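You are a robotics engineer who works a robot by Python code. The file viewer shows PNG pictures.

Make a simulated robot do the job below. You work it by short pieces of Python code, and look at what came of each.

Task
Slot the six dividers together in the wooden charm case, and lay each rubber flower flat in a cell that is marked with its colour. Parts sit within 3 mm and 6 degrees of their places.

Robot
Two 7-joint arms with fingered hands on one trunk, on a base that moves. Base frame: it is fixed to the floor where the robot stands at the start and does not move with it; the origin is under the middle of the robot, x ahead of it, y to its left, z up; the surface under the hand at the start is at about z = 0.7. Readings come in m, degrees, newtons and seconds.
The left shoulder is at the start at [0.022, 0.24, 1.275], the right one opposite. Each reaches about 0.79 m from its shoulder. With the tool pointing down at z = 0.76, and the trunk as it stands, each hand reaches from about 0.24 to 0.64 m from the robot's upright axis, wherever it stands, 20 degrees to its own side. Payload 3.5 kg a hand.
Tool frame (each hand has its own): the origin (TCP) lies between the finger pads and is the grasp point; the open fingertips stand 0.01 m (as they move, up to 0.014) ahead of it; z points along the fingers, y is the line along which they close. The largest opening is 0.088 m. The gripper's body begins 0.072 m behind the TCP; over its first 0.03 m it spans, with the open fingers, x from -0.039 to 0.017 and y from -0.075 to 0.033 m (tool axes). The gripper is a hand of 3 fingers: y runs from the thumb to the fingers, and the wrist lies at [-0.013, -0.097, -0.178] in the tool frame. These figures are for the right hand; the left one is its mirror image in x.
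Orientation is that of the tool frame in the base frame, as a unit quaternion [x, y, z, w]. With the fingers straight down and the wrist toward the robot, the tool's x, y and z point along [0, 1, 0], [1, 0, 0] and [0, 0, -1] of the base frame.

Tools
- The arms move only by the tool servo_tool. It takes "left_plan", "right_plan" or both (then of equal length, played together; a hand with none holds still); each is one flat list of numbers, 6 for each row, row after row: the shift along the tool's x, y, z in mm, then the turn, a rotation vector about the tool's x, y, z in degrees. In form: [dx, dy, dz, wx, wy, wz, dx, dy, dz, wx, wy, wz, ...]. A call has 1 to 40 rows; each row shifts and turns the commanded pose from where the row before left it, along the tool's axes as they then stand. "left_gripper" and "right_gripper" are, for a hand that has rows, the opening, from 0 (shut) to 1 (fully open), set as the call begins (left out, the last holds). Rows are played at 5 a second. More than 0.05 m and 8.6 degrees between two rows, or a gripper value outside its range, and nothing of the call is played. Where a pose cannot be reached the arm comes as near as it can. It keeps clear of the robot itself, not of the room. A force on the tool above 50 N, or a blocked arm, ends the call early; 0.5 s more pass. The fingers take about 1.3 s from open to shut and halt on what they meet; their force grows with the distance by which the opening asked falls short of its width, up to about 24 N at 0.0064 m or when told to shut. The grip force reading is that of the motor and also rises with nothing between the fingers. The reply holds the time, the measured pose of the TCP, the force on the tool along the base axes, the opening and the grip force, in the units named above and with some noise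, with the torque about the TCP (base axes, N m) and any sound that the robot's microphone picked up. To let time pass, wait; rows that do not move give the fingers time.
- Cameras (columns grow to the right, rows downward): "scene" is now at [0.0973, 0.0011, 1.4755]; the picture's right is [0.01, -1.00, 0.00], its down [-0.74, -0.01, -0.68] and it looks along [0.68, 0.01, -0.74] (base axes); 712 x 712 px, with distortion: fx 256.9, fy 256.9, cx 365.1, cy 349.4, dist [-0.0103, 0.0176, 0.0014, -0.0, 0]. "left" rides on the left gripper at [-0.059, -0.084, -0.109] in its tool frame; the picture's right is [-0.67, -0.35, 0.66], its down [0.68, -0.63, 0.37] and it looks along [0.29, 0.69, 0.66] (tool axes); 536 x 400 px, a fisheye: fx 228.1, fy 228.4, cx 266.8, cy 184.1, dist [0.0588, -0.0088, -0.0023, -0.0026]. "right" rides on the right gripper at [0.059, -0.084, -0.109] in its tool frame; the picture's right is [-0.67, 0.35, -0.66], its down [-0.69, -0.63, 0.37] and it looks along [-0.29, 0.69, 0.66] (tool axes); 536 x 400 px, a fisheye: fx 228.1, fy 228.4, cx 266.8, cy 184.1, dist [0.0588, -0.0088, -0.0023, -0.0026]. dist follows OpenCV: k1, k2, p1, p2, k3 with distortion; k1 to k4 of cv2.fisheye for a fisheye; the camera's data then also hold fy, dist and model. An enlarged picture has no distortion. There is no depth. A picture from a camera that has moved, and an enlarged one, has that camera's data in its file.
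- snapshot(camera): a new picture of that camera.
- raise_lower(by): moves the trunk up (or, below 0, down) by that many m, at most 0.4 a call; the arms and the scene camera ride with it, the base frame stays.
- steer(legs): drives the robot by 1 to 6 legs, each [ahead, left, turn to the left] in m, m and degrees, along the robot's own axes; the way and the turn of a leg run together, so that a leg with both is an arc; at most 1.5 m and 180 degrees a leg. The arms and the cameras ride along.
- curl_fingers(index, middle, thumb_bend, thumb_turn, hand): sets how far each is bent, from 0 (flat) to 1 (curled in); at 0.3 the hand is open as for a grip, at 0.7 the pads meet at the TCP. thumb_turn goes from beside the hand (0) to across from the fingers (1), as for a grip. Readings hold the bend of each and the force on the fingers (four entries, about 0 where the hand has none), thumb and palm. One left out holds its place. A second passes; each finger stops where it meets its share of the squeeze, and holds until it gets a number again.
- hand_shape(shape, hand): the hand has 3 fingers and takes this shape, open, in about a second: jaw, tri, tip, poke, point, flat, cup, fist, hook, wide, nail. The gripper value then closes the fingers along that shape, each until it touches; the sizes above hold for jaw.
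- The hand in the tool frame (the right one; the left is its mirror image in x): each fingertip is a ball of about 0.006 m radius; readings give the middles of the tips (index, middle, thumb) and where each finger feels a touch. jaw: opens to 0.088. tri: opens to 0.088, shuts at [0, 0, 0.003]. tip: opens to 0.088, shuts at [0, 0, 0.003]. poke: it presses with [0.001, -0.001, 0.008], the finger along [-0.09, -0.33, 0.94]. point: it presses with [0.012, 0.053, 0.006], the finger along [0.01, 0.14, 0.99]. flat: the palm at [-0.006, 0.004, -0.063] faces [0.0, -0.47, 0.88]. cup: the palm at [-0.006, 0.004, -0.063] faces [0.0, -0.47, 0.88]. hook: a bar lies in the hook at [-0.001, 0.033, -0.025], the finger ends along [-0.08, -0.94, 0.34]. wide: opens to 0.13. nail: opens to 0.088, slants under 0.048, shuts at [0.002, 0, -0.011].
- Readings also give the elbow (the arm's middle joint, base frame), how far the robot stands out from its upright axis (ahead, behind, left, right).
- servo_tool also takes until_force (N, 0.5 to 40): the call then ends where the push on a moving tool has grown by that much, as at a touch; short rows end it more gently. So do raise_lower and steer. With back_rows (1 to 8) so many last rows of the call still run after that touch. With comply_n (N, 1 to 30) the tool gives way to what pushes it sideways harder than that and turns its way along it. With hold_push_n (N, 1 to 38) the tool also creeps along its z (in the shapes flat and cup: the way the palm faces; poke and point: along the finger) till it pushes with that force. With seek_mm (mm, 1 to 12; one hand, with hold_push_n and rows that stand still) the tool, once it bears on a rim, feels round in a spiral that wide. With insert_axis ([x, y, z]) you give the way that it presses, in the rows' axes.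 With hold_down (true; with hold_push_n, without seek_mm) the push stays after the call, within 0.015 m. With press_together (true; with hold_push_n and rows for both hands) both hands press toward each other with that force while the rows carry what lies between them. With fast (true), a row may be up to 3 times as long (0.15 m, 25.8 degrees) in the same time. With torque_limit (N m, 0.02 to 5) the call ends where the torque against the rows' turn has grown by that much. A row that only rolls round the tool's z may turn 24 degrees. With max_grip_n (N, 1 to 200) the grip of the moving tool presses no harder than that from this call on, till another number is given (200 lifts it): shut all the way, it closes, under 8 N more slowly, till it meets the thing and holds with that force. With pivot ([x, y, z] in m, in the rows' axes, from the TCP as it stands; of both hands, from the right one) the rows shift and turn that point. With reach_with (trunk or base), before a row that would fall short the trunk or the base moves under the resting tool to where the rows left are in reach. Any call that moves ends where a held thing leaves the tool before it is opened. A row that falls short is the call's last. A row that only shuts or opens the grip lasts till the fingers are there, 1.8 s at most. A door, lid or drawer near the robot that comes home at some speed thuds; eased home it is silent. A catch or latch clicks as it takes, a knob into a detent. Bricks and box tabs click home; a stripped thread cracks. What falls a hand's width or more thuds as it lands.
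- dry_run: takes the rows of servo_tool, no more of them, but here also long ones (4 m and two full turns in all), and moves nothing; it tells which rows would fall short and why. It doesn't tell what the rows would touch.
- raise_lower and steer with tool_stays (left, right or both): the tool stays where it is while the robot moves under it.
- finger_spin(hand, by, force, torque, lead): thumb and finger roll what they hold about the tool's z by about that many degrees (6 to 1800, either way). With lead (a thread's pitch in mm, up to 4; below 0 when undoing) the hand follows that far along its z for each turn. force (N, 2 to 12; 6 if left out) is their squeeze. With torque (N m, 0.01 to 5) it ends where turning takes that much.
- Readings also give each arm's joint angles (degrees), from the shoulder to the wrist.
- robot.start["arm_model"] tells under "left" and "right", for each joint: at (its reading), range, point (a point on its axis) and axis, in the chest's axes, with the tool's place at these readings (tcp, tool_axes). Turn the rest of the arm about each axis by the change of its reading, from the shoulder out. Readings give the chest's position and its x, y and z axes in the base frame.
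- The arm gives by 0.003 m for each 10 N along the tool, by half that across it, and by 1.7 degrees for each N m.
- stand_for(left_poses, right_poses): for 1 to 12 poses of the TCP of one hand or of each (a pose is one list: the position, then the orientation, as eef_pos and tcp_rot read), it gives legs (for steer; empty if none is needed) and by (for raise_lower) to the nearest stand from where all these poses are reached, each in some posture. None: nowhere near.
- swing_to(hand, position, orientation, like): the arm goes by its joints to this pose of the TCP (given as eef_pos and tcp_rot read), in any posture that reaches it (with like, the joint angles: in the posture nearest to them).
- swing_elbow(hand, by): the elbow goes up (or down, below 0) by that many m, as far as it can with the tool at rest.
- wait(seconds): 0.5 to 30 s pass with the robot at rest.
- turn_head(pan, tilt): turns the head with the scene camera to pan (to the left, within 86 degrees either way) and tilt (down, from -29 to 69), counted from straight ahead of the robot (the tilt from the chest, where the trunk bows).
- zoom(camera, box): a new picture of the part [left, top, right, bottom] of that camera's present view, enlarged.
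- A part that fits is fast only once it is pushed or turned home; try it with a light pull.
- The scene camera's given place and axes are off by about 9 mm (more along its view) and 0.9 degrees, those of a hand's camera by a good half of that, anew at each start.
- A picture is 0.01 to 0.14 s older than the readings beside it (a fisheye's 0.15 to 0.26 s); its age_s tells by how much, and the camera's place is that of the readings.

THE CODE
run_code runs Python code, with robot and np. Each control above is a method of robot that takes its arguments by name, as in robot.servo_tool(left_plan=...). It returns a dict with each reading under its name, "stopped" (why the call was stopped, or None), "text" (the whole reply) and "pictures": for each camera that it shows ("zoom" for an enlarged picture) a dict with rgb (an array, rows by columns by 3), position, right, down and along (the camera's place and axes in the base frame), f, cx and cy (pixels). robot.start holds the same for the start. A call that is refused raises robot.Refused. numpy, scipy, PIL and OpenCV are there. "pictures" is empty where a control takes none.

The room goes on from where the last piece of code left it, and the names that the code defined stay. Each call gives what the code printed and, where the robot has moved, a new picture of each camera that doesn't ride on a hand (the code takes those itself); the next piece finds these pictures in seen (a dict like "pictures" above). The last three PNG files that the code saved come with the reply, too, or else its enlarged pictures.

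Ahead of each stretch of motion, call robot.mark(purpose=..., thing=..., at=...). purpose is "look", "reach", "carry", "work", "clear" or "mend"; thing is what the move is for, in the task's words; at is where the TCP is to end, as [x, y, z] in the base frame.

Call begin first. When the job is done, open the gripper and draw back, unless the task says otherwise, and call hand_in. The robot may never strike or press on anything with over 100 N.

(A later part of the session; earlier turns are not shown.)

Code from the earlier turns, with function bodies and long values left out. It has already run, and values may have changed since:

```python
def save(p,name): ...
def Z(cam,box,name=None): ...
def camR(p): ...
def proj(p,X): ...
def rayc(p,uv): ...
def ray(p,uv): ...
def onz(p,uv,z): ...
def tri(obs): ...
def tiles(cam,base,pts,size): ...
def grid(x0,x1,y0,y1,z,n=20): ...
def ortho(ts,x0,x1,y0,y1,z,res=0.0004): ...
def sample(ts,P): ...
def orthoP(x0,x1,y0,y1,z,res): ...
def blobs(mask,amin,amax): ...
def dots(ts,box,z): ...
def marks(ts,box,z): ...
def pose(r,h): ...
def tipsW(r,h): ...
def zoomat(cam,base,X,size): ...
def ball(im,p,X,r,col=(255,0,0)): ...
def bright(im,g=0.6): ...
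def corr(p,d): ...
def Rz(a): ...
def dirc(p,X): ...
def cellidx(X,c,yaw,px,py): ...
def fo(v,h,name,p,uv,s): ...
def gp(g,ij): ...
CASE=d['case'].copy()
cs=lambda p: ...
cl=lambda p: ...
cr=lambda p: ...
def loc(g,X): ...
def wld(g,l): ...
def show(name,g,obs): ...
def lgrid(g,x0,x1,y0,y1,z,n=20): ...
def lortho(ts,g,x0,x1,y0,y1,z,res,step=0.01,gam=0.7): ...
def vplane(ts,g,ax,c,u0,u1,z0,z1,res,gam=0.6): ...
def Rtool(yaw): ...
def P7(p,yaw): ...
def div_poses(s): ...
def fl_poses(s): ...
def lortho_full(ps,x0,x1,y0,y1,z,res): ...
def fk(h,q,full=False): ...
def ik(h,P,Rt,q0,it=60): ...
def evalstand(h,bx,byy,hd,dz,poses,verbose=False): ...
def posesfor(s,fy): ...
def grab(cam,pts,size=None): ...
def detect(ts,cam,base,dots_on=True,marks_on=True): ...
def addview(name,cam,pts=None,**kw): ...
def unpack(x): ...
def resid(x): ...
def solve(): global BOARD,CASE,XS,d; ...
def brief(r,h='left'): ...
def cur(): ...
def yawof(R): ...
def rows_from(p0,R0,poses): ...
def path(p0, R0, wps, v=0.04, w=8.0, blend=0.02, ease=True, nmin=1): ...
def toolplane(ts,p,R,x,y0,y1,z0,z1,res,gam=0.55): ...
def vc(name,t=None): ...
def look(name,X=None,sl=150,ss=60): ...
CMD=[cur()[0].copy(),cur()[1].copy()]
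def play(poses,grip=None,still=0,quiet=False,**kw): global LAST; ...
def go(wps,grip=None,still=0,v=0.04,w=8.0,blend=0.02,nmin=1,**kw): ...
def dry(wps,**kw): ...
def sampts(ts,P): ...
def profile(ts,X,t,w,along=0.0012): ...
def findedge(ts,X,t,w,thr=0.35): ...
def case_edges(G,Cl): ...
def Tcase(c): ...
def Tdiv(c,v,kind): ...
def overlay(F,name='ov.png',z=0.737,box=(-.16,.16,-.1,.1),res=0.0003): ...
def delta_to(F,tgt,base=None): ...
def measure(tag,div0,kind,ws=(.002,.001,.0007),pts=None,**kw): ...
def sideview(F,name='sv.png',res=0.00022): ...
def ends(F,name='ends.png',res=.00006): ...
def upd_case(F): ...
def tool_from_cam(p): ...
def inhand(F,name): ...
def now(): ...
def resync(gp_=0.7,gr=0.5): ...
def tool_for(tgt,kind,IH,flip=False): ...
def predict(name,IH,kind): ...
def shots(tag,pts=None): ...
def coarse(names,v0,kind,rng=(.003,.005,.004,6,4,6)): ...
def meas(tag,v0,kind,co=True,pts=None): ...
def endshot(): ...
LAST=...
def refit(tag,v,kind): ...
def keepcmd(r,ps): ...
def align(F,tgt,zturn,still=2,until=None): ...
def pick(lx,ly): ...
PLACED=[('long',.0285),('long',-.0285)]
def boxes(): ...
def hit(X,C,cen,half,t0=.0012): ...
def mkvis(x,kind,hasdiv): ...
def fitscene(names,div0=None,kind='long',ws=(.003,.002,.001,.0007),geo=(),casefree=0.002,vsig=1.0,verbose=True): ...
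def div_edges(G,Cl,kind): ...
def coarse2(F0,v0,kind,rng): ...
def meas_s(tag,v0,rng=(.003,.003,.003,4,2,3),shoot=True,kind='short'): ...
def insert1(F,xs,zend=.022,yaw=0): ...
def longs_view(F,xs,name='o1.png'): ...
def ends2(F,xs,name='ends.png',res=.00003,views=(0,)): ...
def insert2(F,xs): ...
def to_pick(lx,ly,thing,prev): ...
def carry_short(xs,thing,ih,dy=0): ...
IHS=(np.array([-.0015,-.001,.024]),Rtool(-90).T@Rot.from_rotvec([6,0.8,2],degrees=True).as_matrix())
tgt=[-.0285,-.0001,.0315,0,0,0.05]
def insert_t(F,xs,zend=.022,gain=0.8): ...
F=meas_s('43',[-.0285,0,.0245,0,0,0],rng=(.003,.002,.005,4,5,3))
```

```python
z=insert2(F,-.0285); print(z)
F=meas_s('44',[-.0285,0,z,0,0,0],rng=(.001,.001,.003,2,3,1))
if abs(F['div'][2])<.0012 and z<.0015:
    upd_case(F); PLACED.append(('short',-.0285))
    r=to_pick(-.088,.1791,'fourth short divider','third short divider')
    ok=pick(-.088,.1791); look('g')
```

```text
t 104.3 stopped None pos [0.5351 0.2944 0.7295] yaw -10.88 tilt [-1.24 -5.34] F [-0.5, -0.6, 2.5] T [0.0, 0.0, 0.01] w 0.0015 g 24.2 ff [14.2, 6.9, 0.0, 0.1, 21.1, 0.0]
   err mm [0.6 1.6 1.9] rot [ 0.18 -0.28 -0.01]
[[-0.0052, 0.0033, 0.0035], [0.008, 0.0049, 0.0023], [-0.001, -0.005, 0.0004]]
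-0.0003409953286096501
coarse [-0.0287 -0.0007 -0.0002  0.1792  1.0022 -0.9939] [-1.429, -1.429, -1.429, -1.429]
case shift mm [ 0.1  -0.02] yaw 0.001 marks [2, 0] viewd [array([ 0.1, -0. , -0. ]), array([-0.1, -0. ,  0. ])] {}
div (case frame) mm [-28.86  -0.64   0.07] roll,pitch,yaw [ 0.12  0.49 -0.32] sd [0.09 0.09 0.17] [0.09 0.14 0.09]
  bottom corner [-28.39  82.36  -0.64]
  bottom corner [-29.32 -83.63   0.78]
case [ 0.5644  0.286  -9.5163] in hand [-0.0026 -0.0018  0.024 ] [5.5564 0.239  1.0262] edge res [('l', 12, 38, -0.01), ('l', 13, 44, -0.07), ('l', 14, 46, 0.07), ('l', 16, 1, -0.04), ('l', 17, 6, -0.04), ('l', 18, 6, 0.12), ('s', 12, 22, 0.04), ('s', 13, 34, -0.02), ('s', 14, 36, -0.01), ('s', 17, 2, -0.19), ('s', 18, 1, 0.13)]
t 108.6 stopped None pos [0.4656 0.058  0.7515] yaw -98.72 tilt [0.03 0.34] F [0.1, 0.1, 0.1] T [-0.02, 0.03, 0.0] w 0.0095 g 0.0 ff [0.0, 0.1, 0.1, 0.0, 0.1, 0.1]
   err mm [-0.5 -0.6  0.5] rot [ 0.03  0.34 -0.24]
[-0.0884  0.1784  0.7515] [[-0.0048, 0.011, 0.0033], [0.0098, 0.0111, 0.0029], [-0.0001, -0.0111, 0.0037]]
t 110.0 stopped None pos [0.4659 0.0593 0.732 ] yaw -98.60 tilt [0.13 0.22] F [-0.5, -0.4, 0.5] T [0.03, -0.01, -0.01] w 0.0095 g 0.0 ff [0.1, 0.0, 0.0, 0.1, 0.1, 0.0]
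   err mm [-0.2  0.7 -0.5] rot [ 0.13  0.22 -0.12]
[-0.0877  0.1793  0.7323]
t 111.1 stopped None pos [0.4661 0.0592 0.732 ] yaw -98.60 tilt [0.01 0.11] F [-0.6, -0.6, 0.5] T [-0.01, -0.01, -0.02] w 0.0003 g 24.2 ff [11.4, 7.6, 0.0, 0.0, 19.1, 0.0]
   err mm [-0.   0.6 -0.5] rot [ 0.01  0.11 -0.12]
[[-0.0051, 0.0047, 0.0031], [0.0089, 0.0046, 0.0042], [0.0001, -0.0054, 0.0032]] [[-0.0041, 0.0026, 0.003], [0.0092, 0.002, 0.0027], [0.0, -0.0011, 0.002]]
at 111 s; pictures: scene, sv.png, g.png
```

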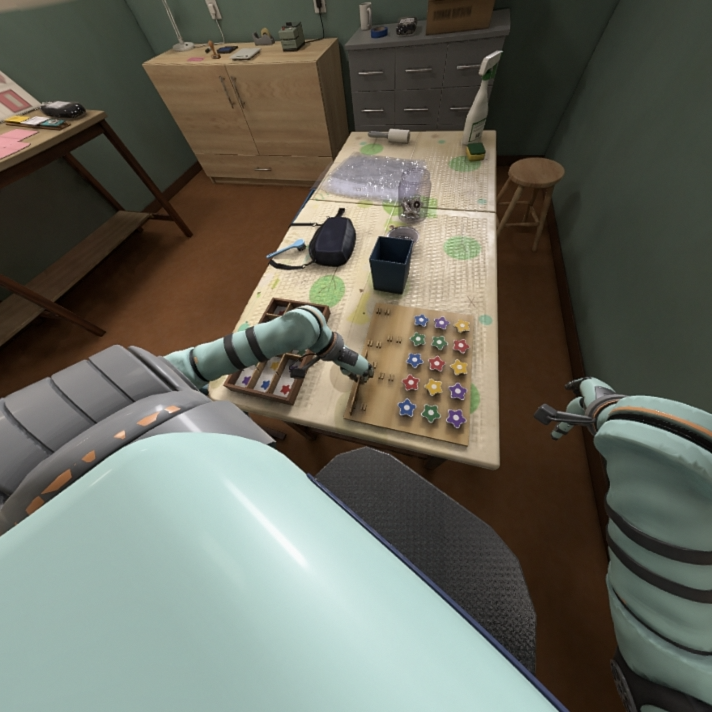

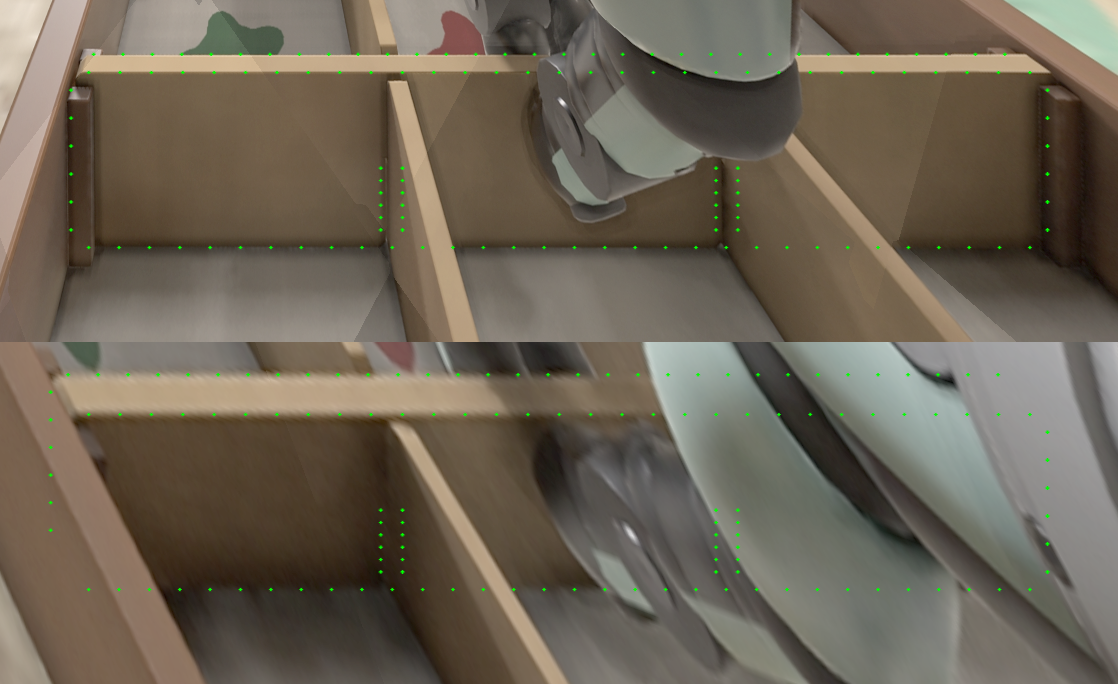

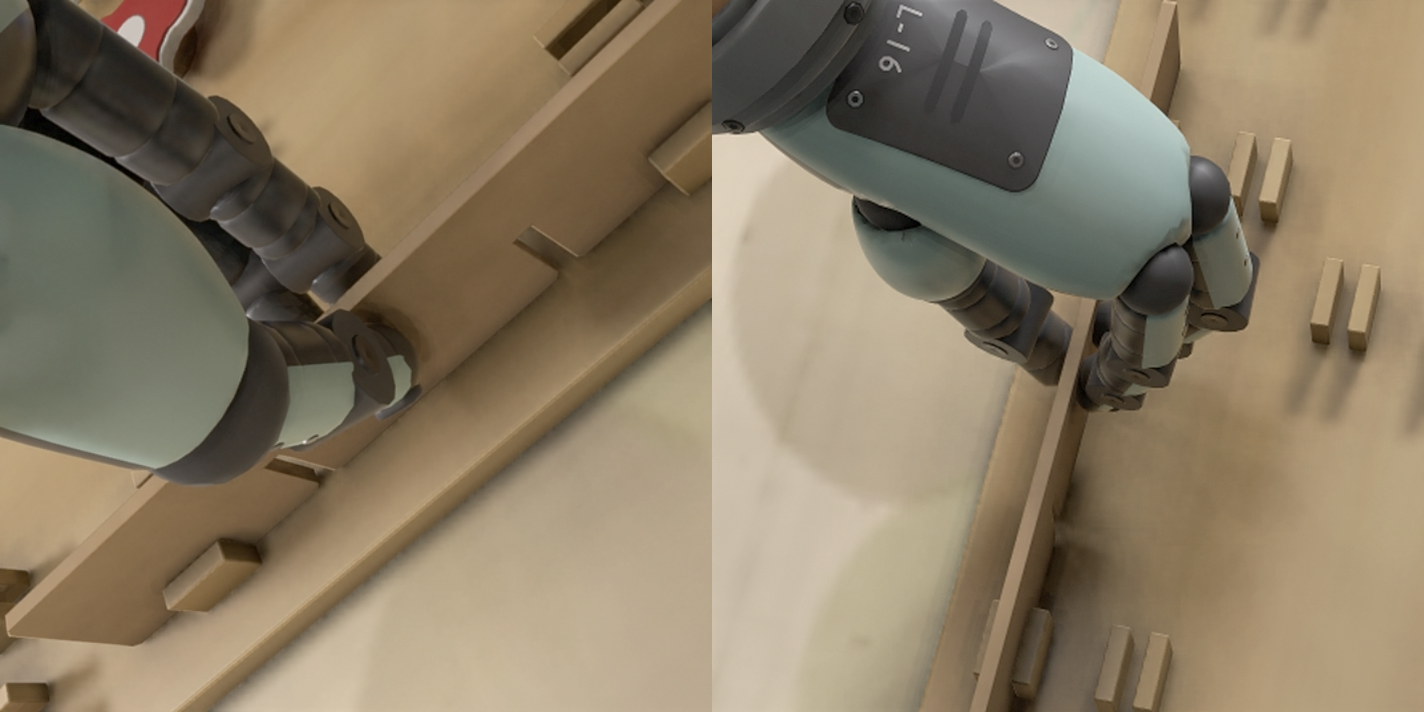

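```python
tgt=carry_short(-.0855,'fourth short divider',IHS)
if tgt:
    F=meas_s('50',tgt,rng=(.005,.005,.005,6,5,9))
```

```text
every row is in reach
t 115.4 stopped None pos [0.4782 0.3027 0.7725] yaw -11.69 tilt [-0.05 -6.11] F [0.3, 0.0, 0.1] T [0.05, -0.03, -0.01] w 0.0003 g 23.9 ff [14.3, 8.2, 0.0, 0.0, 22.5, 0.0]
   err mm [-0.7  1.2  0.8] rot [ 0.27 -0.06 -0.09]
[[-0.0042, 0.0066, 0.0027], [0.0083, 0.0033, 0.0033], [-0.0035, -0.0043, 0.0024]] [[-0.0043, 0.0033, 0.0039], [0.0067, 0.0, 0.0034], [-0.0025, -0.0002, 0.0023]] [-45.9, 19.2, 30.7, 135.0, 54.5, -55.6, 16.3] [0.0829, 0.3781, 0.9598]
coarse [-0.0819 -0.0015  0.0377  2.6138  4.6667  8.9205] [-1.269, -1.269, -1.269, -1.269]
case shift mm [0.11 0.  ] yaw 0.008 marks [3, 0] viewd [array([ 0. , -0.3,  0.1]), array([-0.2,  0.2,  0. ])] {}
div (case frame) mm [-82.2   -1.3   38.02] roll,pitch,yaw [2.81 3.96 9.59] sd [0.11 0.1  0.16] [0.14 0.09 0.08]
  bottom corner [-96.15  80.35  32.65]
  bottom corner [-68.25 -82.94  43.38]
case [ 0.564   0.2865 -9.4808] in hand [-0.003   0.0014  0.0287] [ 8.7464  4.5977 11.7911] edge res [('l', 12, 25, -0.02), ('l', 13, 46, 0.04), ('l', 14, 46, -0.03), ('l', 16, 2, -0.08), ('l', 17, 6, 0.06), ('l', 19, 5, -0.06), ('l', 20, 1, 0.18), ('s', 12, 20, 0.06), ('s', 13, 16, 0.02), ('s', 14, 19, -0.01), ('s', 15, 1, 0.01), ('s', 16, 6, -0.01), ('s', 17, 1, -0.34), ('s', 18, 1, 0.34), ('s', 19, 1, 0.08), ('s', 20, 1, -0.04)]
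at 115 s; pictures: scene, sv.png
```

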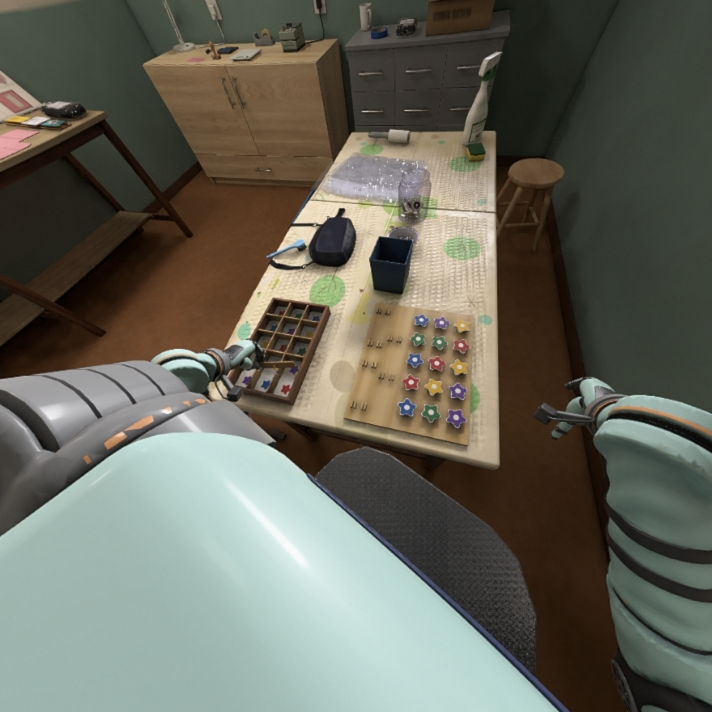

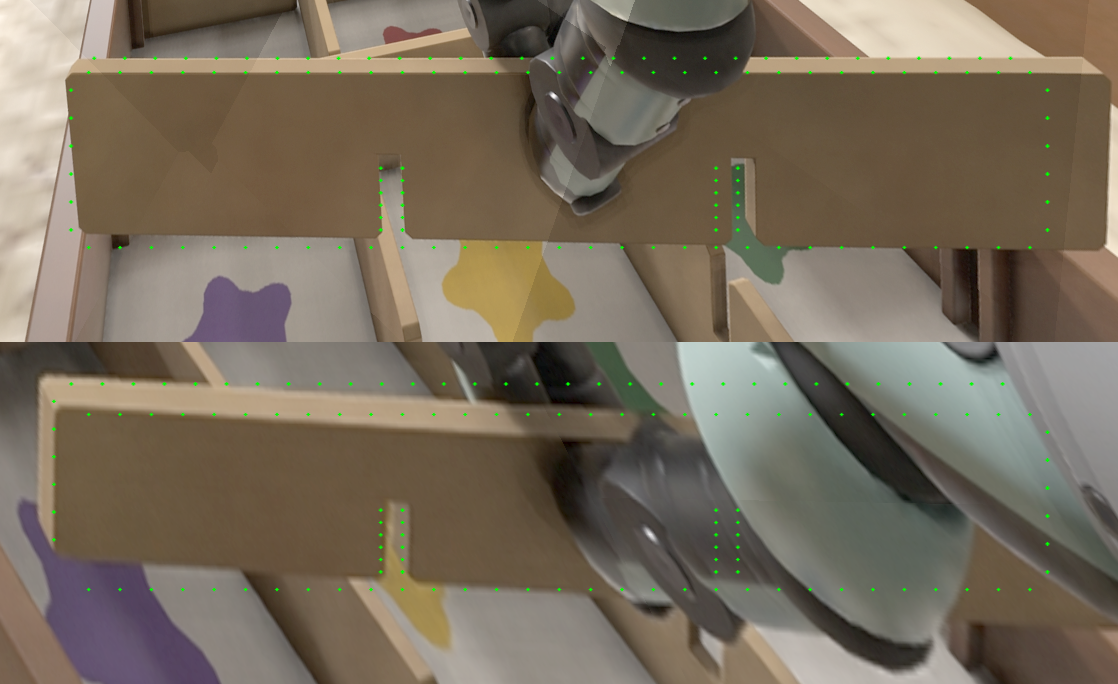

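```python
F=meas_s('50',[-.0845,0,.043,0,1,13],rng=(.005,.005,.005,6,4,5),shoot=False)
F=meas_s('50',F['div'],rng=(.002,.002,.002,2,2,2),shoot=False)
```

```text
coarse [-0.0842 -0.0011  0.0415 -1.0636 -0.0458 13.679 ] [-1.614, -1.614, -1.614, -1.614]
case shift mm [ 0.16 -0.04] yaw 0.013 marks [3, 0] viewd [array([-0.2, -0.4,  0.1]), array([-0.2,  0.4,  0.1])] {}
div (case frame) mm [-84.64  -1.3   42.04] roll,pitch,yaw [-0.74  0.14 13.67] sd [0.07 0.07 0.12] [0.08 0.07 0.05]
  bottom corner [-104.26   79.35   41.71]
  bottom corner [-65.02 -81.94  42.37]
case [ 0.564   0.2864 -9.4754] in hand [-0.003  -0.0006  0.0244] [ 5.2984  0.5015 15.7049] edge res [('l', 12, 49, -0.03), ('l', 13, 47, -0.06), ('l', 14, 46, 0.07), ('l', 15, 7, -0.03), ('l', 16, 7, 0.06), ('l', 17, 6, -0.13), ('l', 18, 6, 0.03), ('l', 20, 6, 0.07), ('s', 12, 41, 0.04), ('s', 13, 38, -0.0), ('s', 14, 35, -0.0), ('s', 15, 2, 0.2), ('s', 16, 7, 0.05), ('s', 17, 6, -0.12), ('s', 18, 3, -0.25), ('s', 19, 6, -0.05), ('s', 20, 3, 0.11)]
coarse [-0.0843 -0.0011  0.0414 -0.8827 -0.036  13.6647] [-1.613, -1.613, -1.613, -1.613]
case shift mm [ 0.15 -0.03] yaw 0.014 marks [3, 0] viewd [array([-0.2, -0.4,  0.1]), array([-0.2,  0.4,  0.1])] {}
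div (case frame) mm [-84.63  -1.3   42.02] roll,pitch,yaw [-0.73  0.15 13.66] sd [0.07 0.07 0.12] [0.08 0.07 0.05]
  bottom corner [-104.22   79.36   41.68]
  bottom corner [-65.03 -81.95  42.37]
case [ 0.564   0.2864 -9.4748] in hand [-0.003  -0.0006  0.0245] [ 5.3031  0.5106 15.6905] edge res [('l', 12, 49, -0.03), ('l', 13, 47, -0.06), ('l', 14, 47, 0.07), ('l', 15, 7, -0.04), ('l', 16, 7, 0.06), ('l', 17, 6, -0.13), ('l', 18, 6, 0.03), ('l', 20, 6, 0.07), ('s', 12, 41, 0.03), ('s', 13, 38, 0.0), ('s', 14, 35, 0.0), ('s', 15, 2, 0.13), ('s', 16, 7, 0.05), ('s', 17, 6, -0.14), ('s', 18, 3, 0.09), ('s', 19, 6, -0.06), ('s', 20, 3, 0.11)]
at 115 s; pictures: sv.png
```

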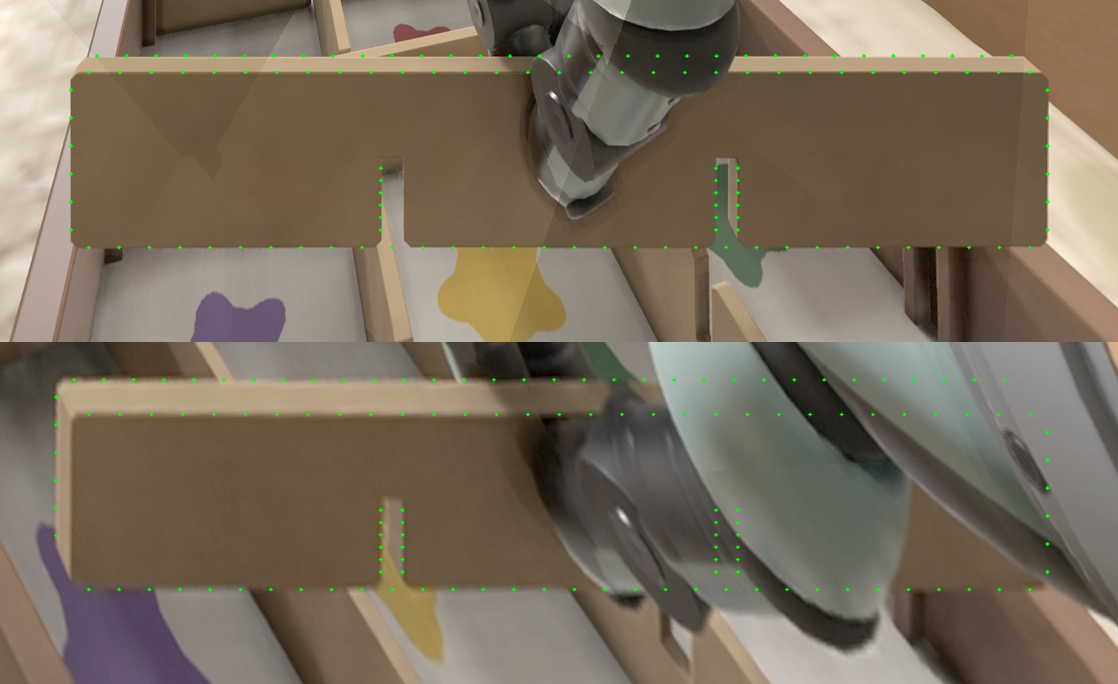

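```python
def align(F,tgt,zturn,still=2,until=None,w=2):
    upd_case(F); t1=list(tgt); t1[2]=zturn
    w1=delta_to(F,t1); w2=delta_to(F,tgt)
    ps=path(*CMD,[w1],v=.004,w=w,ease=False)+path(*w1,[w2],v=.003,ease=False)
    kw={} if until is None else dict(until_force=until)
    r=play(ps,still=still,**kw); keepcmd(r,ps); print(r['left_fingertips']); return r
tgt=[-.0855,0,.036,0,0,0]
r=align(F,tgt,.0415,w=4); F=meas_s('51',tgt,rng=(.004,.004,.004,4,4,6))
```

```text
t 117.3 stopped None pos [0.4801 0.3046 0.7659] yaw -24.98 tilt [-1.47 -5.15] F [-0.3, 0.3, -0.1] T [0.01, 0.01, -0.03] w 0.0003 g 24.0 ff [15.3, 8.8, 0.0, 0.1, 24.0, 0.0]
   err mm [1.  1.6 0.2] rot [-0.12 -0.01  0.24]
[[-0.0053, 0.0059, 0.003], [0.0083, 0.0033, 0.0033], [-0.0021, -0.0035, 0.0018]]
coarse [-0.0851  0.0006  0.0357  0.0159  0.6801 -0.9309] [-1.505, -1.505, -1.505, -1.505]
case shift mm [0.01 0.04] yaw 0.003 marks [2, 0] viewd [array([ 0.1, -0.2,  0.1]), array([-0.2, -0. , -0.1])] {}
div (case frame) mm [-85.46   0.4   36.2 ] roll,pitch,yaw [ 0.25  0.59 -0.86] sd [0.07 0.07 0.11] [0.08 0.08 0.05]
  bottom corner [-84.21  83.39  35.34]
  bottom corner [-86.71 -82.58  37.05]
case [ 0.5642  0.2866 -9.4671] in hand [-0.0032 -0.0008  0.0245] [ 5.4602  0.7645 14.5531] edge res [('l', 12, 52, -0.02), ('l', 13, 44, -0.04), ('l', 14, 47, 0.11), ('l', 15, 7, -0.21), ('l', 16, 7, 0.02), ('l', 17, 6, -0.1), ('l', 18, 6, 0.08), ('l', 20, 6, 0.18), ('s', 12, 31, 0.03), ('s', 13, 45, -0.04), ('s', 14, 40, 0.01), ('s', 16, 6, -0.02), ('s', 17, 4, -0.02), ('s', 18, 2, -0.14), ('s', 19, 6, 0.18), ('s', 20, 1, -0.14)]
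at 117 s; pictures: scene, sv.png
```

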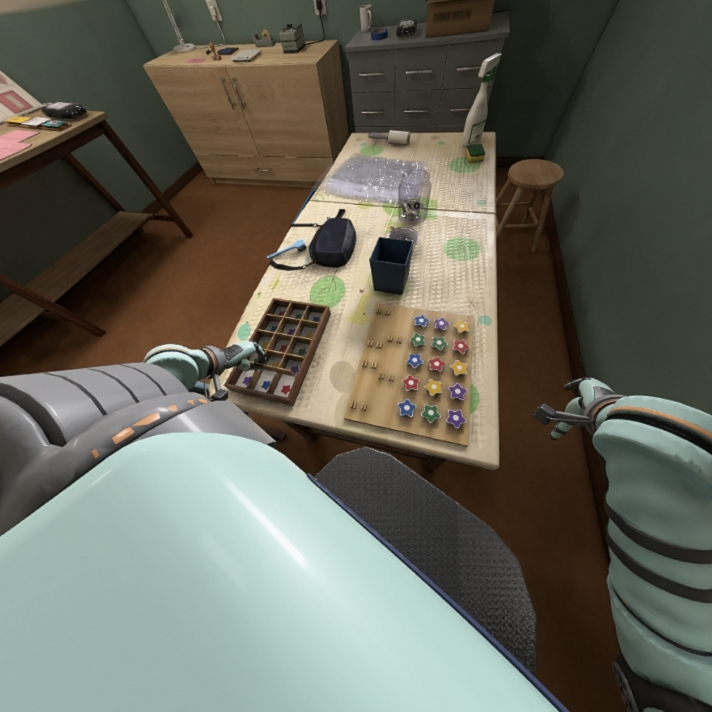

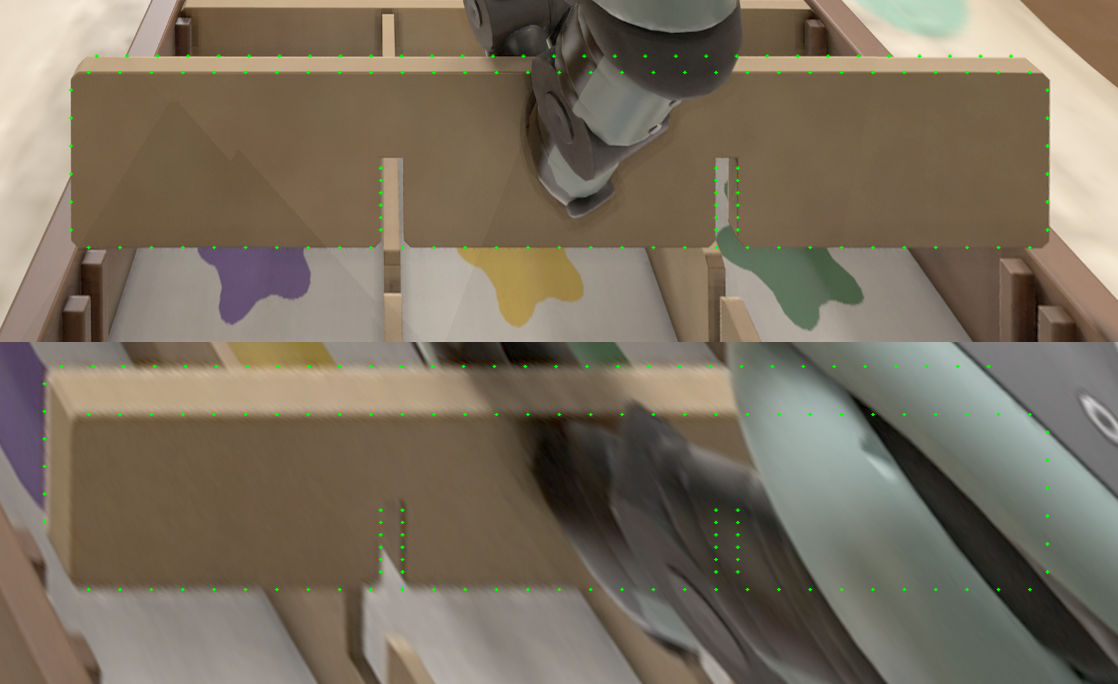

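```python
tgt=[-.0855,0,.0317,0,0,0]
r=align(F,tgt,.036); F=meas_s('52',tgt,rng=(.002,.002,.002,2,2,3))
```

```text
t 118.4 stopped None pos [0.4778 0.3025 0.7623] yaw -24.51 tilt [-0.79 -5.55] F [-0.4, 0.6, -0.5] T [-0.01, -0.03, 0.0] w 0.0003 g 23.6 ff [14.7, 8.8, 0.1, 0.1, 23.6, 0.0]
   err mm [-1.   0.1  1.1] rot [-0.02 -0.05 -0.08]
[[-0.0053, 0.0059, 0.003], [0.0083, 0.0033, 0.0033], [-0.0021, -0.0035, 0.0018]]
coarse [-0.0861 -0.0004  0.0311 -0.7884 -0.1304 -0.9604] [-1.523, -1.523, -1.523, -1.523]
case shift mm [ 0.03 -0.  ] yaw -0.005 marks [2, 0] viewd [array([ 0.1, -0.2,  0.1]), array([-0.2,  0. , -0. ])] {}
div (case frame) mm [-86.16  -0.42  31.01] roll,pitch,yaw [-0.12  0.14 -1.19] sd [0.07 0.07 0.11] [0.08 0.09 0.06]
  bottom corner [-84.43  82.56  30.81]
  bottom corner [-87.88 -83.4   31.2 ]
case [ 0.564   0.2859 -9.4966] in hand [-0.0029 -0.0008  0.0248] [ 5.3735  0.9525 13.6984] edge res [('l', 12, 51, -0.02), ('l', 13, 45, -0.04), ('l', 14, 48, 0.09), ('l', 16, 7, 0.01), ('l', 17, 6, -0.07), ('l', 18, 6, -0.02), ('l', 20, 6, 0.03), ('s', 12, 32, 0.05), ('s', 13, 42, -0.06), ('s', 14, 43, 0.01), ('s', 16, 6, 0.06), ('s', 17, 5, -0.09), ('s', 18, 1, -0.21), ('s', 19, 6, 0.1)]
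at 118 s; pictures: scene, sv.png
```

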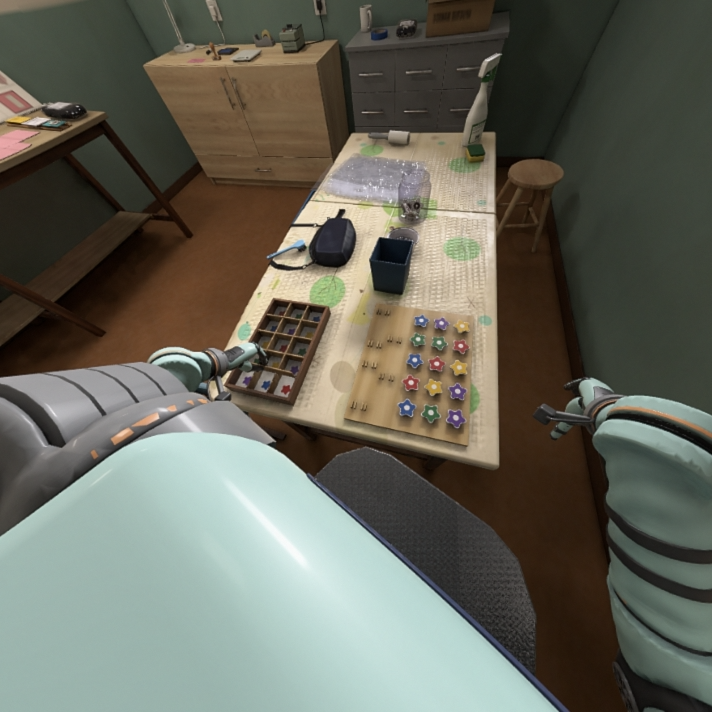

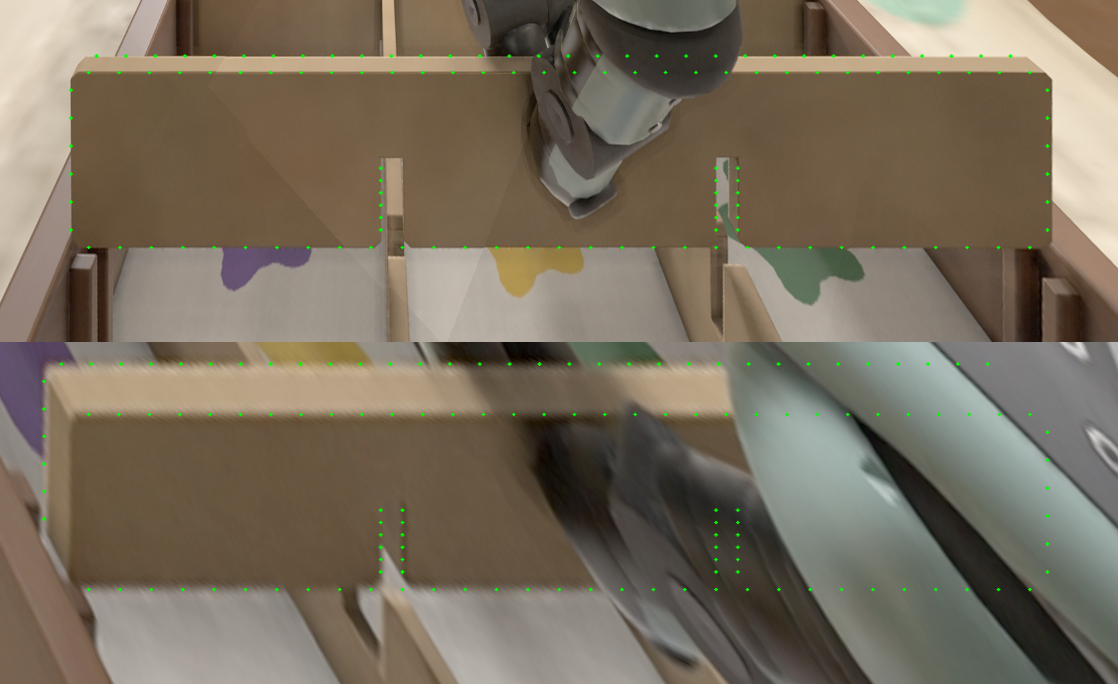

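```python
F['div'][:]=[-.0862,-.0004,.0311,-0.2,-0.08,-0.98]
r=insert1(F,-.0855,zend=.022,yaw=0.38); F=meas_s('53',[-.0855,0,.0245,0,0,0],rng=(.003,.002,.005,4,5,3)); ends2(F,-.0855)
```

```text
t 120.3 stopped None pos [0.4807 0.3038 0.7523] yaw -23.10 tilt [-0.69 -5.4 ] F [0.3, -0.3, -0.9] T [-0.03, -0.01, 0.01] w 0.0003 g 23.8 ff [13.1, 9.7, 0.0, 0.0, 23.1, 0.1]
   err mm [1.1 1.1 0.2] rot [-0.   -0.1  -0.05]
[[-0.0059, 0.0049, 0.0033], [0.009, 0.0043, 0.0042], [-0.0003, -0.0039, 0.0016]]
coarse [-0.0884 -0.0008  0.0244  3.4136 -4.9998 -2.9995] [-1.109, -1.109, -1.065, -1.06]
case shift mm [ 0.05 -0.08] yaw -0.009 marks [2, 0] viewd [array([-0.1, -0.2, -0. ]), array([-0.1,  0.1,  0. ])] {}
div (case frame) mm [-88.74  -1.19  24.56] roll,pitch,yaw [ 4.04 -4.92 -3.24] sd [0.09 0.1  0.13] [0.15 0.1  0.09]
  bottom corner [-83.81  81.38  31.5 ]
  bottom corner [-93.67 -83.75  17.63]
case [ 0.5643  0.2858 -9.5132] in hand [-0.005  -0.004   0.0226] [ 9.9308 -3.529  10.0817] edge res [('l', 12, 23, 0.09), ('l', 13, 46, -0.01), ('l', 14, 43, 0.02), ('l', 15, 1, 0.3), ('l', 16, 2, -0.19), ('l', 17, 2, 0.12), ('l', 18, 2, 0.1), ('l', 20, 2, -0.09), ('s', 12, 11, -0.07), ('s', 13, 10, 0.04), ('s', 14, 18, -0.02), ('s', 16, 1, 0.09), ('s', 17, 2, -0.08), ('s', 18, 2, 0.1), ('s', 19, 3, -0.04), ('s', 20, 3, -0.17)]
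at 120 s; pictures: scene, sv.png, ends.png
```

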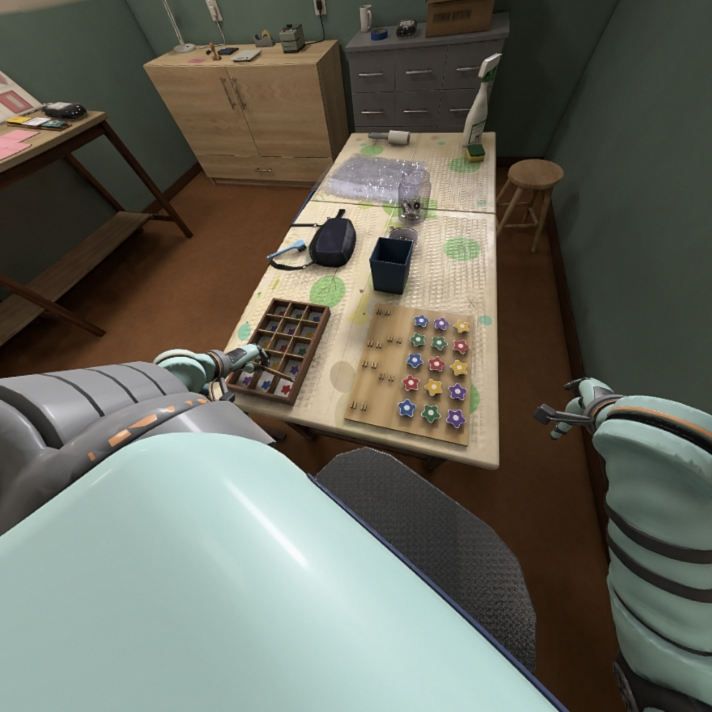

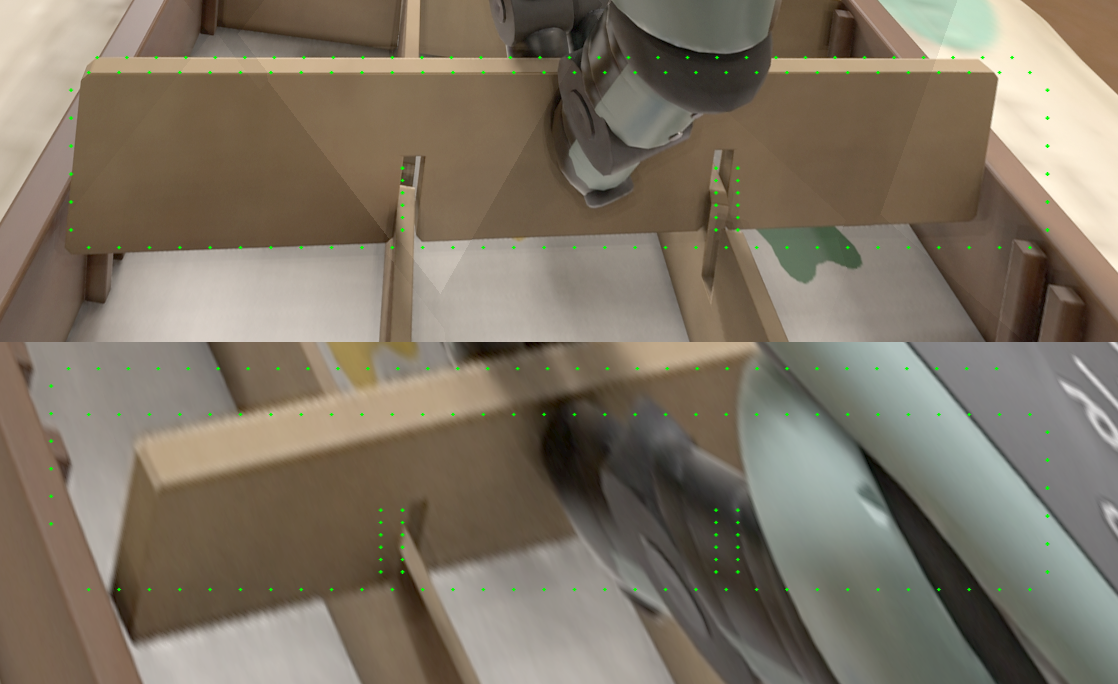

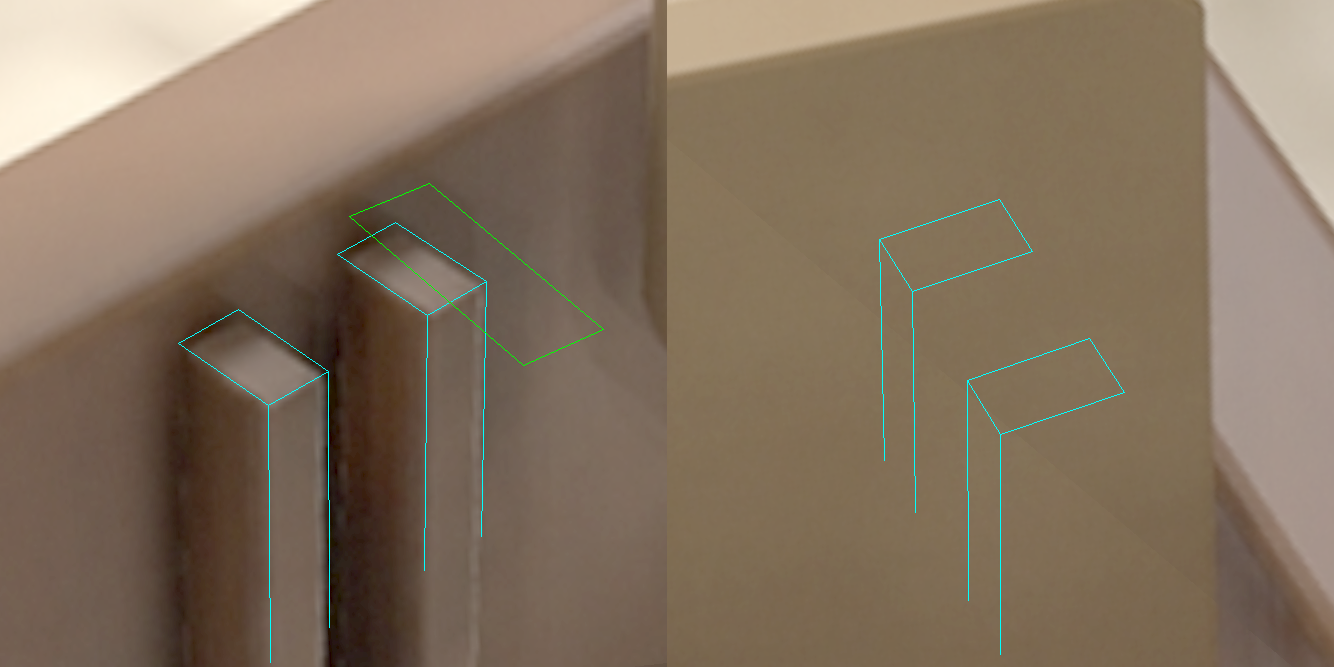

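```python
F=meas_s('53',[-.0855,0,.023,0,0,-8],rng=(.005,.003,.004,5,5,5),shoot=False)
```

```text
coarse [ -0.0853   0.0001   0.0225   1.9918   1.5736 -10.0988] [-1.497, -1.497, -1.497, -1.497]
case shift mm [ 0.05 -0.1 ] yaw -0.003 marks [2, 0] viewd [array([-0.3, -0.2,  0. ]), array([-0.1,  0.2, -0. ])] {}
div (case frame) mm [-85.54  -0.    23.03] roll,pitch,yaw [ 1.76  0.85 -9.4 ] sd [0.07 0.08 0.11] [0.08 0.1  0.06]
  bottom corner [-72.    81.87  21.59]
  bottom corner [-99.08 -81.88  24.47]
case [ 0.5643  0.2858 -9.5072] in hand [-0.0031 -0.0013  0.0244] [6.9242 2.2168 4.2205] edge res [('l', 12, 48, -0.04), ('l', 13, 44, -0.06), ('l', 14, 44, 0.09), ('l', 15, 1, -0.17), ('l', 16, 7, -0.03), ('l', 18, 4, 0.07), ('l', 19, 6, 0.07), ('l', 20, 4, 0.0), ('s', 12, 34, 0.06), ('s', 13, 41, -0.04), ('s', 14, 42, 0.03), ('s', 17, 4, -0.24), ('s', 18, 3, -0.09), ('s', 19, 4, -0.35), ('s', 20, 2, 0.02)]
at 120 s; pictures: sv.png
```

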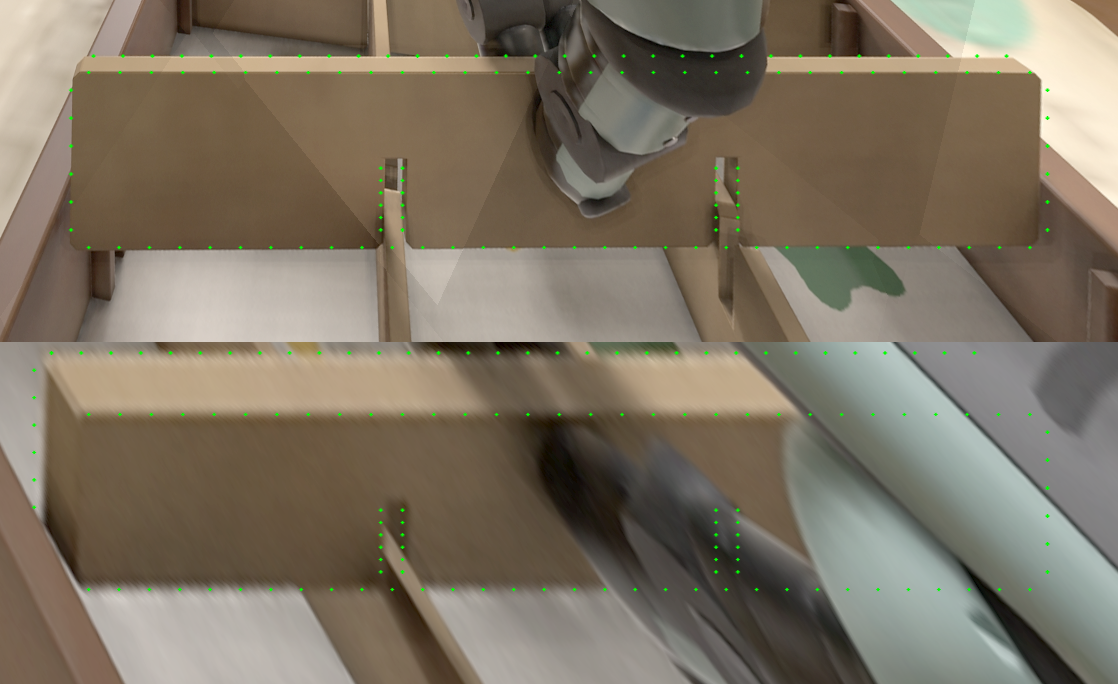

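```python
upd_case(F); F['div'][3:]=[1.8,1.1,-9.7]
robot.mark(purpose='mend',thing='fourth short divider',at=list(map(float,CMD[0]-[0,0,.023])))
w0=delta_to(F,[-.0855,0,.0245,1,0.6,-6.5]); w1=delta_to(F,[-.0855,0,.037,1,0.3,-6.5]); w2=delta_to(F,[-.0855,0,.042,0,0,0]); w3=delta_to(F,[-.0855,0,.0365,0,0,0])
ps=[w0]+path(*w0,[w1],v=.005,ease=False)+path(*w1,[w2],v=.004,w=3.5,ease=False)+path(*w2,[w3],v=.003,ease=False)
r=play(ps,still=3); print(r['left_fingertips'])
F=meas_s('54',[-.0855,0,.0365,0,0,0],rng=(.004,.004,.004,4,4,8))
```

```text
t 123.1 stopped None pos [0.4785 0.303  0.7654] yaw -13.35 tilt [ 1.21 -7.08] F [-0.2, 1.0, -0.4] T [-0.01, 0.0, 0.01] w 0.0003 g 24.4 ff [11.4, 10.5, 0.0, 0.0, 21.8, 0.0]
   err mm [ 0.1  0.8 -0.1] rot [0.03 0.14 0.15]
[[-0.0033, 0.0069, 0.0032], [0.0088, 0.0031, 0.003], [-0.0009, -0.0038, 0.0016]]
coarse [-0.0872 -0.0012  0.0357  2.8994  0.6009 -5.0427] [-1.346, -1.346, -1.346, -1.346]
case shift mm [ 0.02 -0.02] yaw 0.005 marks [2, 0] viewd [array([-0. , -0.2,  0.1]), array([-0.1,  0.1,  0. ])] {}
div (case frame) mm [-87.03  -1.23  35.74] roll,pitch,yaw [ 3.    0.76 -5.13] sd [0.08 0.08 0.13] [0.11 0.09 0.06]
  bottom corner [-79.64  81.43  34.44]
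  bottom corner [-94.42 -83.89  37.03]
case [ 0.5642  0.2864 -9.4428] in hand [-0.004  -0.0025  0.0242] [ 9.4928  3.883  -1.4573] edge res [('l', 12, 51, -0.0), ('l', 13, 44, -0.09), ('l', 14, 46, 0.08), ('l', 15, 7, -0.07), ('l', 16, 7, 0.03), ('l', 17, 6, 0.02), ('l', 18, 6, 0.12), ('l', 19, 6, -0.14), ('l', 20, 6, 0.0), ('s', 12, 13, 0.05), ('s', 13, 10, -0.03), ('s', 14, 12, 0.01), ('s', 16, 1, -0.04), ('s', 17, 2, -0.0), ('s', 18, 2, 0.0), ('s', 19, 1, 0.07), ('s', 20, 2, -0.25)]
at 123 s; pictures: scene, sv.png
```

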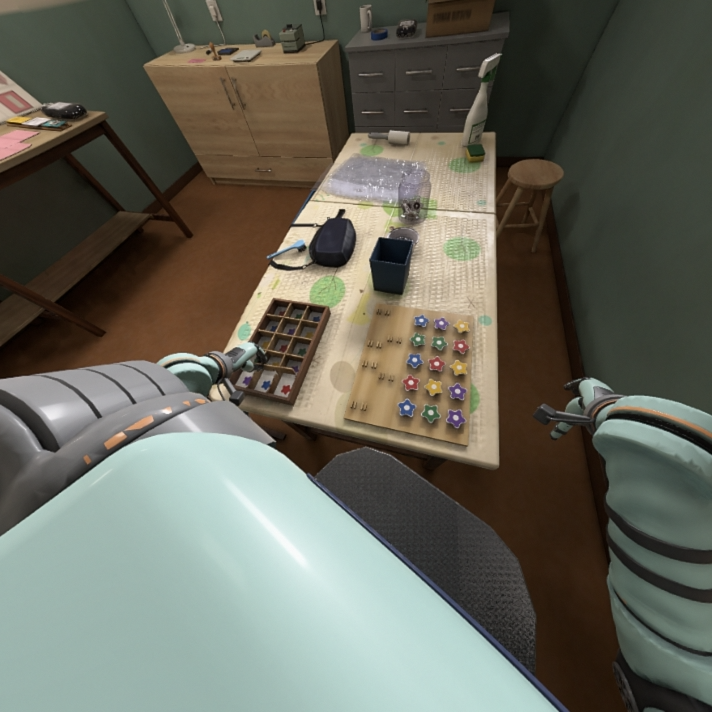

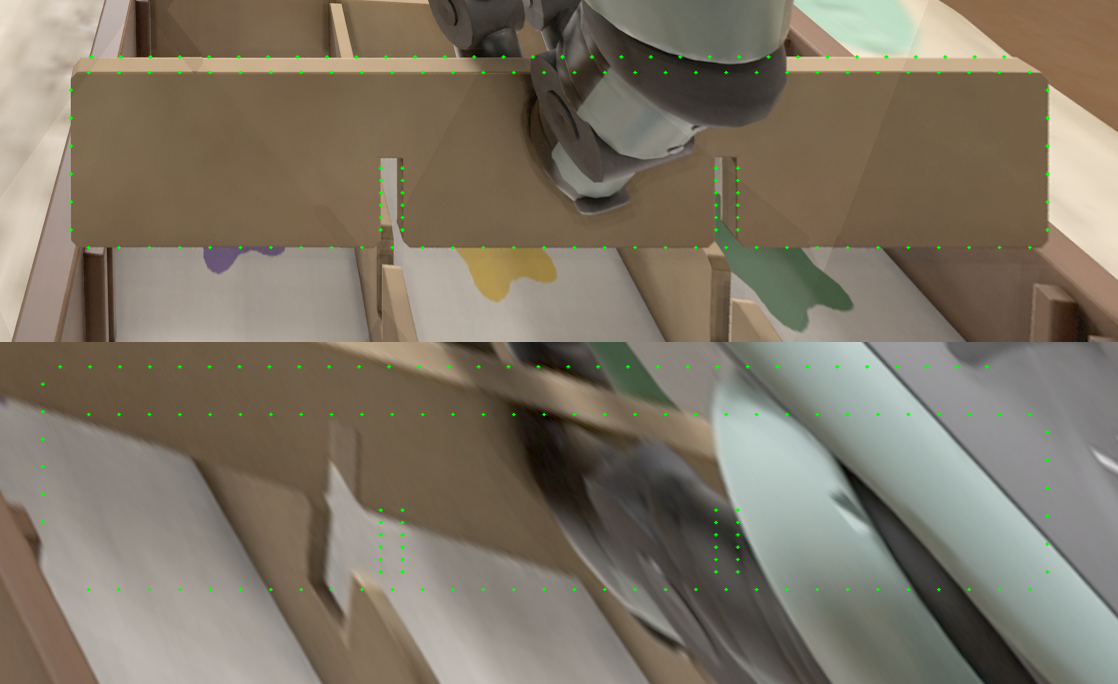

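```python
def settle(nmax=6):
    global LAST
    prev=np.array(LAST['left_fingertips'])
    for i in range(nmax):
        r=robot.wait(seconds=0.5); LAST=r; t=np.array(r['left_fingertips']); print(r['time'],r['left_fingertips'],r['left_finger forces'])
        if np.abs(t-prev).max()<1e-6 and i>=1: break
        prev=t
settle()
F=meas_s('55',[-.0855,0,.0365,0,0,2],rng=(.004,.004,.004,5,5,11))
```

```text
123.6 [[-0.0044, 0.0077, 0.0038], [0.0091, 0.0036, 0.0035], [-0.0014, -0.0033, 0.0022]] [14.3, 9.3, 0.0, 0.1, 23.5, 0.0]
124.1 [[-0.0067, 0.0068, 0.0046], [0.0101, 0.0038, 0.003], [-0.0014, -0.0033, 0.0022]] [15.1, 10.5, 0.1, 0.1, 25.5, 0.0]
124.6 [[-0.0067, 0.0068, 0.0046], [0.0092, 0.0038, 0.0025], [-0.0014, -0.0033, 0.0022]] [14.8, 10.9, 0.0, 0.0, 25.6, 0.0]
125.2 [[-0.0067, 0.0068, 0.0046], [0.0124, 0.0035, 0.003], [-0.0009, -0.0034, 0.0019]] [15.6, 8.4, 0.1, 0.0, 23.9, 0.0]
125.7 [[-0.0061, 0.007, 0.0033], [0.0125, 0.0044, 0.0038], [-0.0005, -0.0038, 0.0019]] [14.3, 9.4, 0.0, 0.0, 23.7, 0.0]
126.2 [[-0.0061, 0.007, 0.0033], [0.0125, 0.0044, 0.0038], [-0.0005, -0.0038, 0.0019]] [14.1, 8.6, 0.0, 0.1, 22.8, 0.0]
coarse [-0.0855  0.0006  0.0356  1.984  -0.4784  3.7351] [-1.621, -1.621, -1.621, -1.621]
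case shift mm [-0.02  0.02] yaw 0.004 marks [2, 0] viewd [array([ 0.1, -0.1,  0.1]), array([-0.2,  0. , -0.1])] {}
div (case frame) mm [-85.69   0.45  35.75] roll,pitch,yaw [ 2.15 -0.42  3.69] sd [0.07 0.07 0.11] [0.08 0.07 0.05]
  bottom corner [-91.01  83.28  36.45]
  bottom corner [-80.37 -82.37  35.04]
case [ 0.5642  0.2865 -9.4426] in hand [-0.0022 -0.0014  0.0245] [8.8971 2.1572 7.3128] edge res [('l', 12, 51, -0.02), ('l', 13, 48, -0.06), ('l', 14, 44, 0.07), ('l', 15, 7, -0.12), ('l', 16, 7, -0.01), ('l', 17, 6, -0.11), ('l', 18, 6, 0.01), ('l', 19, 6, 0.3), ('l', 20, 6, 0.16), ('s', 12, 31, 0.03), ('s', 13, 36, -0.02), ('s', 14, 39, -0.0), ('s', 15, 3, 0.1), ('s', 16, 7, -0.03), ('s', 17, 6, -0.02), ('s', 18, 2, 0.09), ('s', 19, 6, 0.07), ('s', 20, 4, -0.04)]
at 126 s; pictures: scene, sv.png
```

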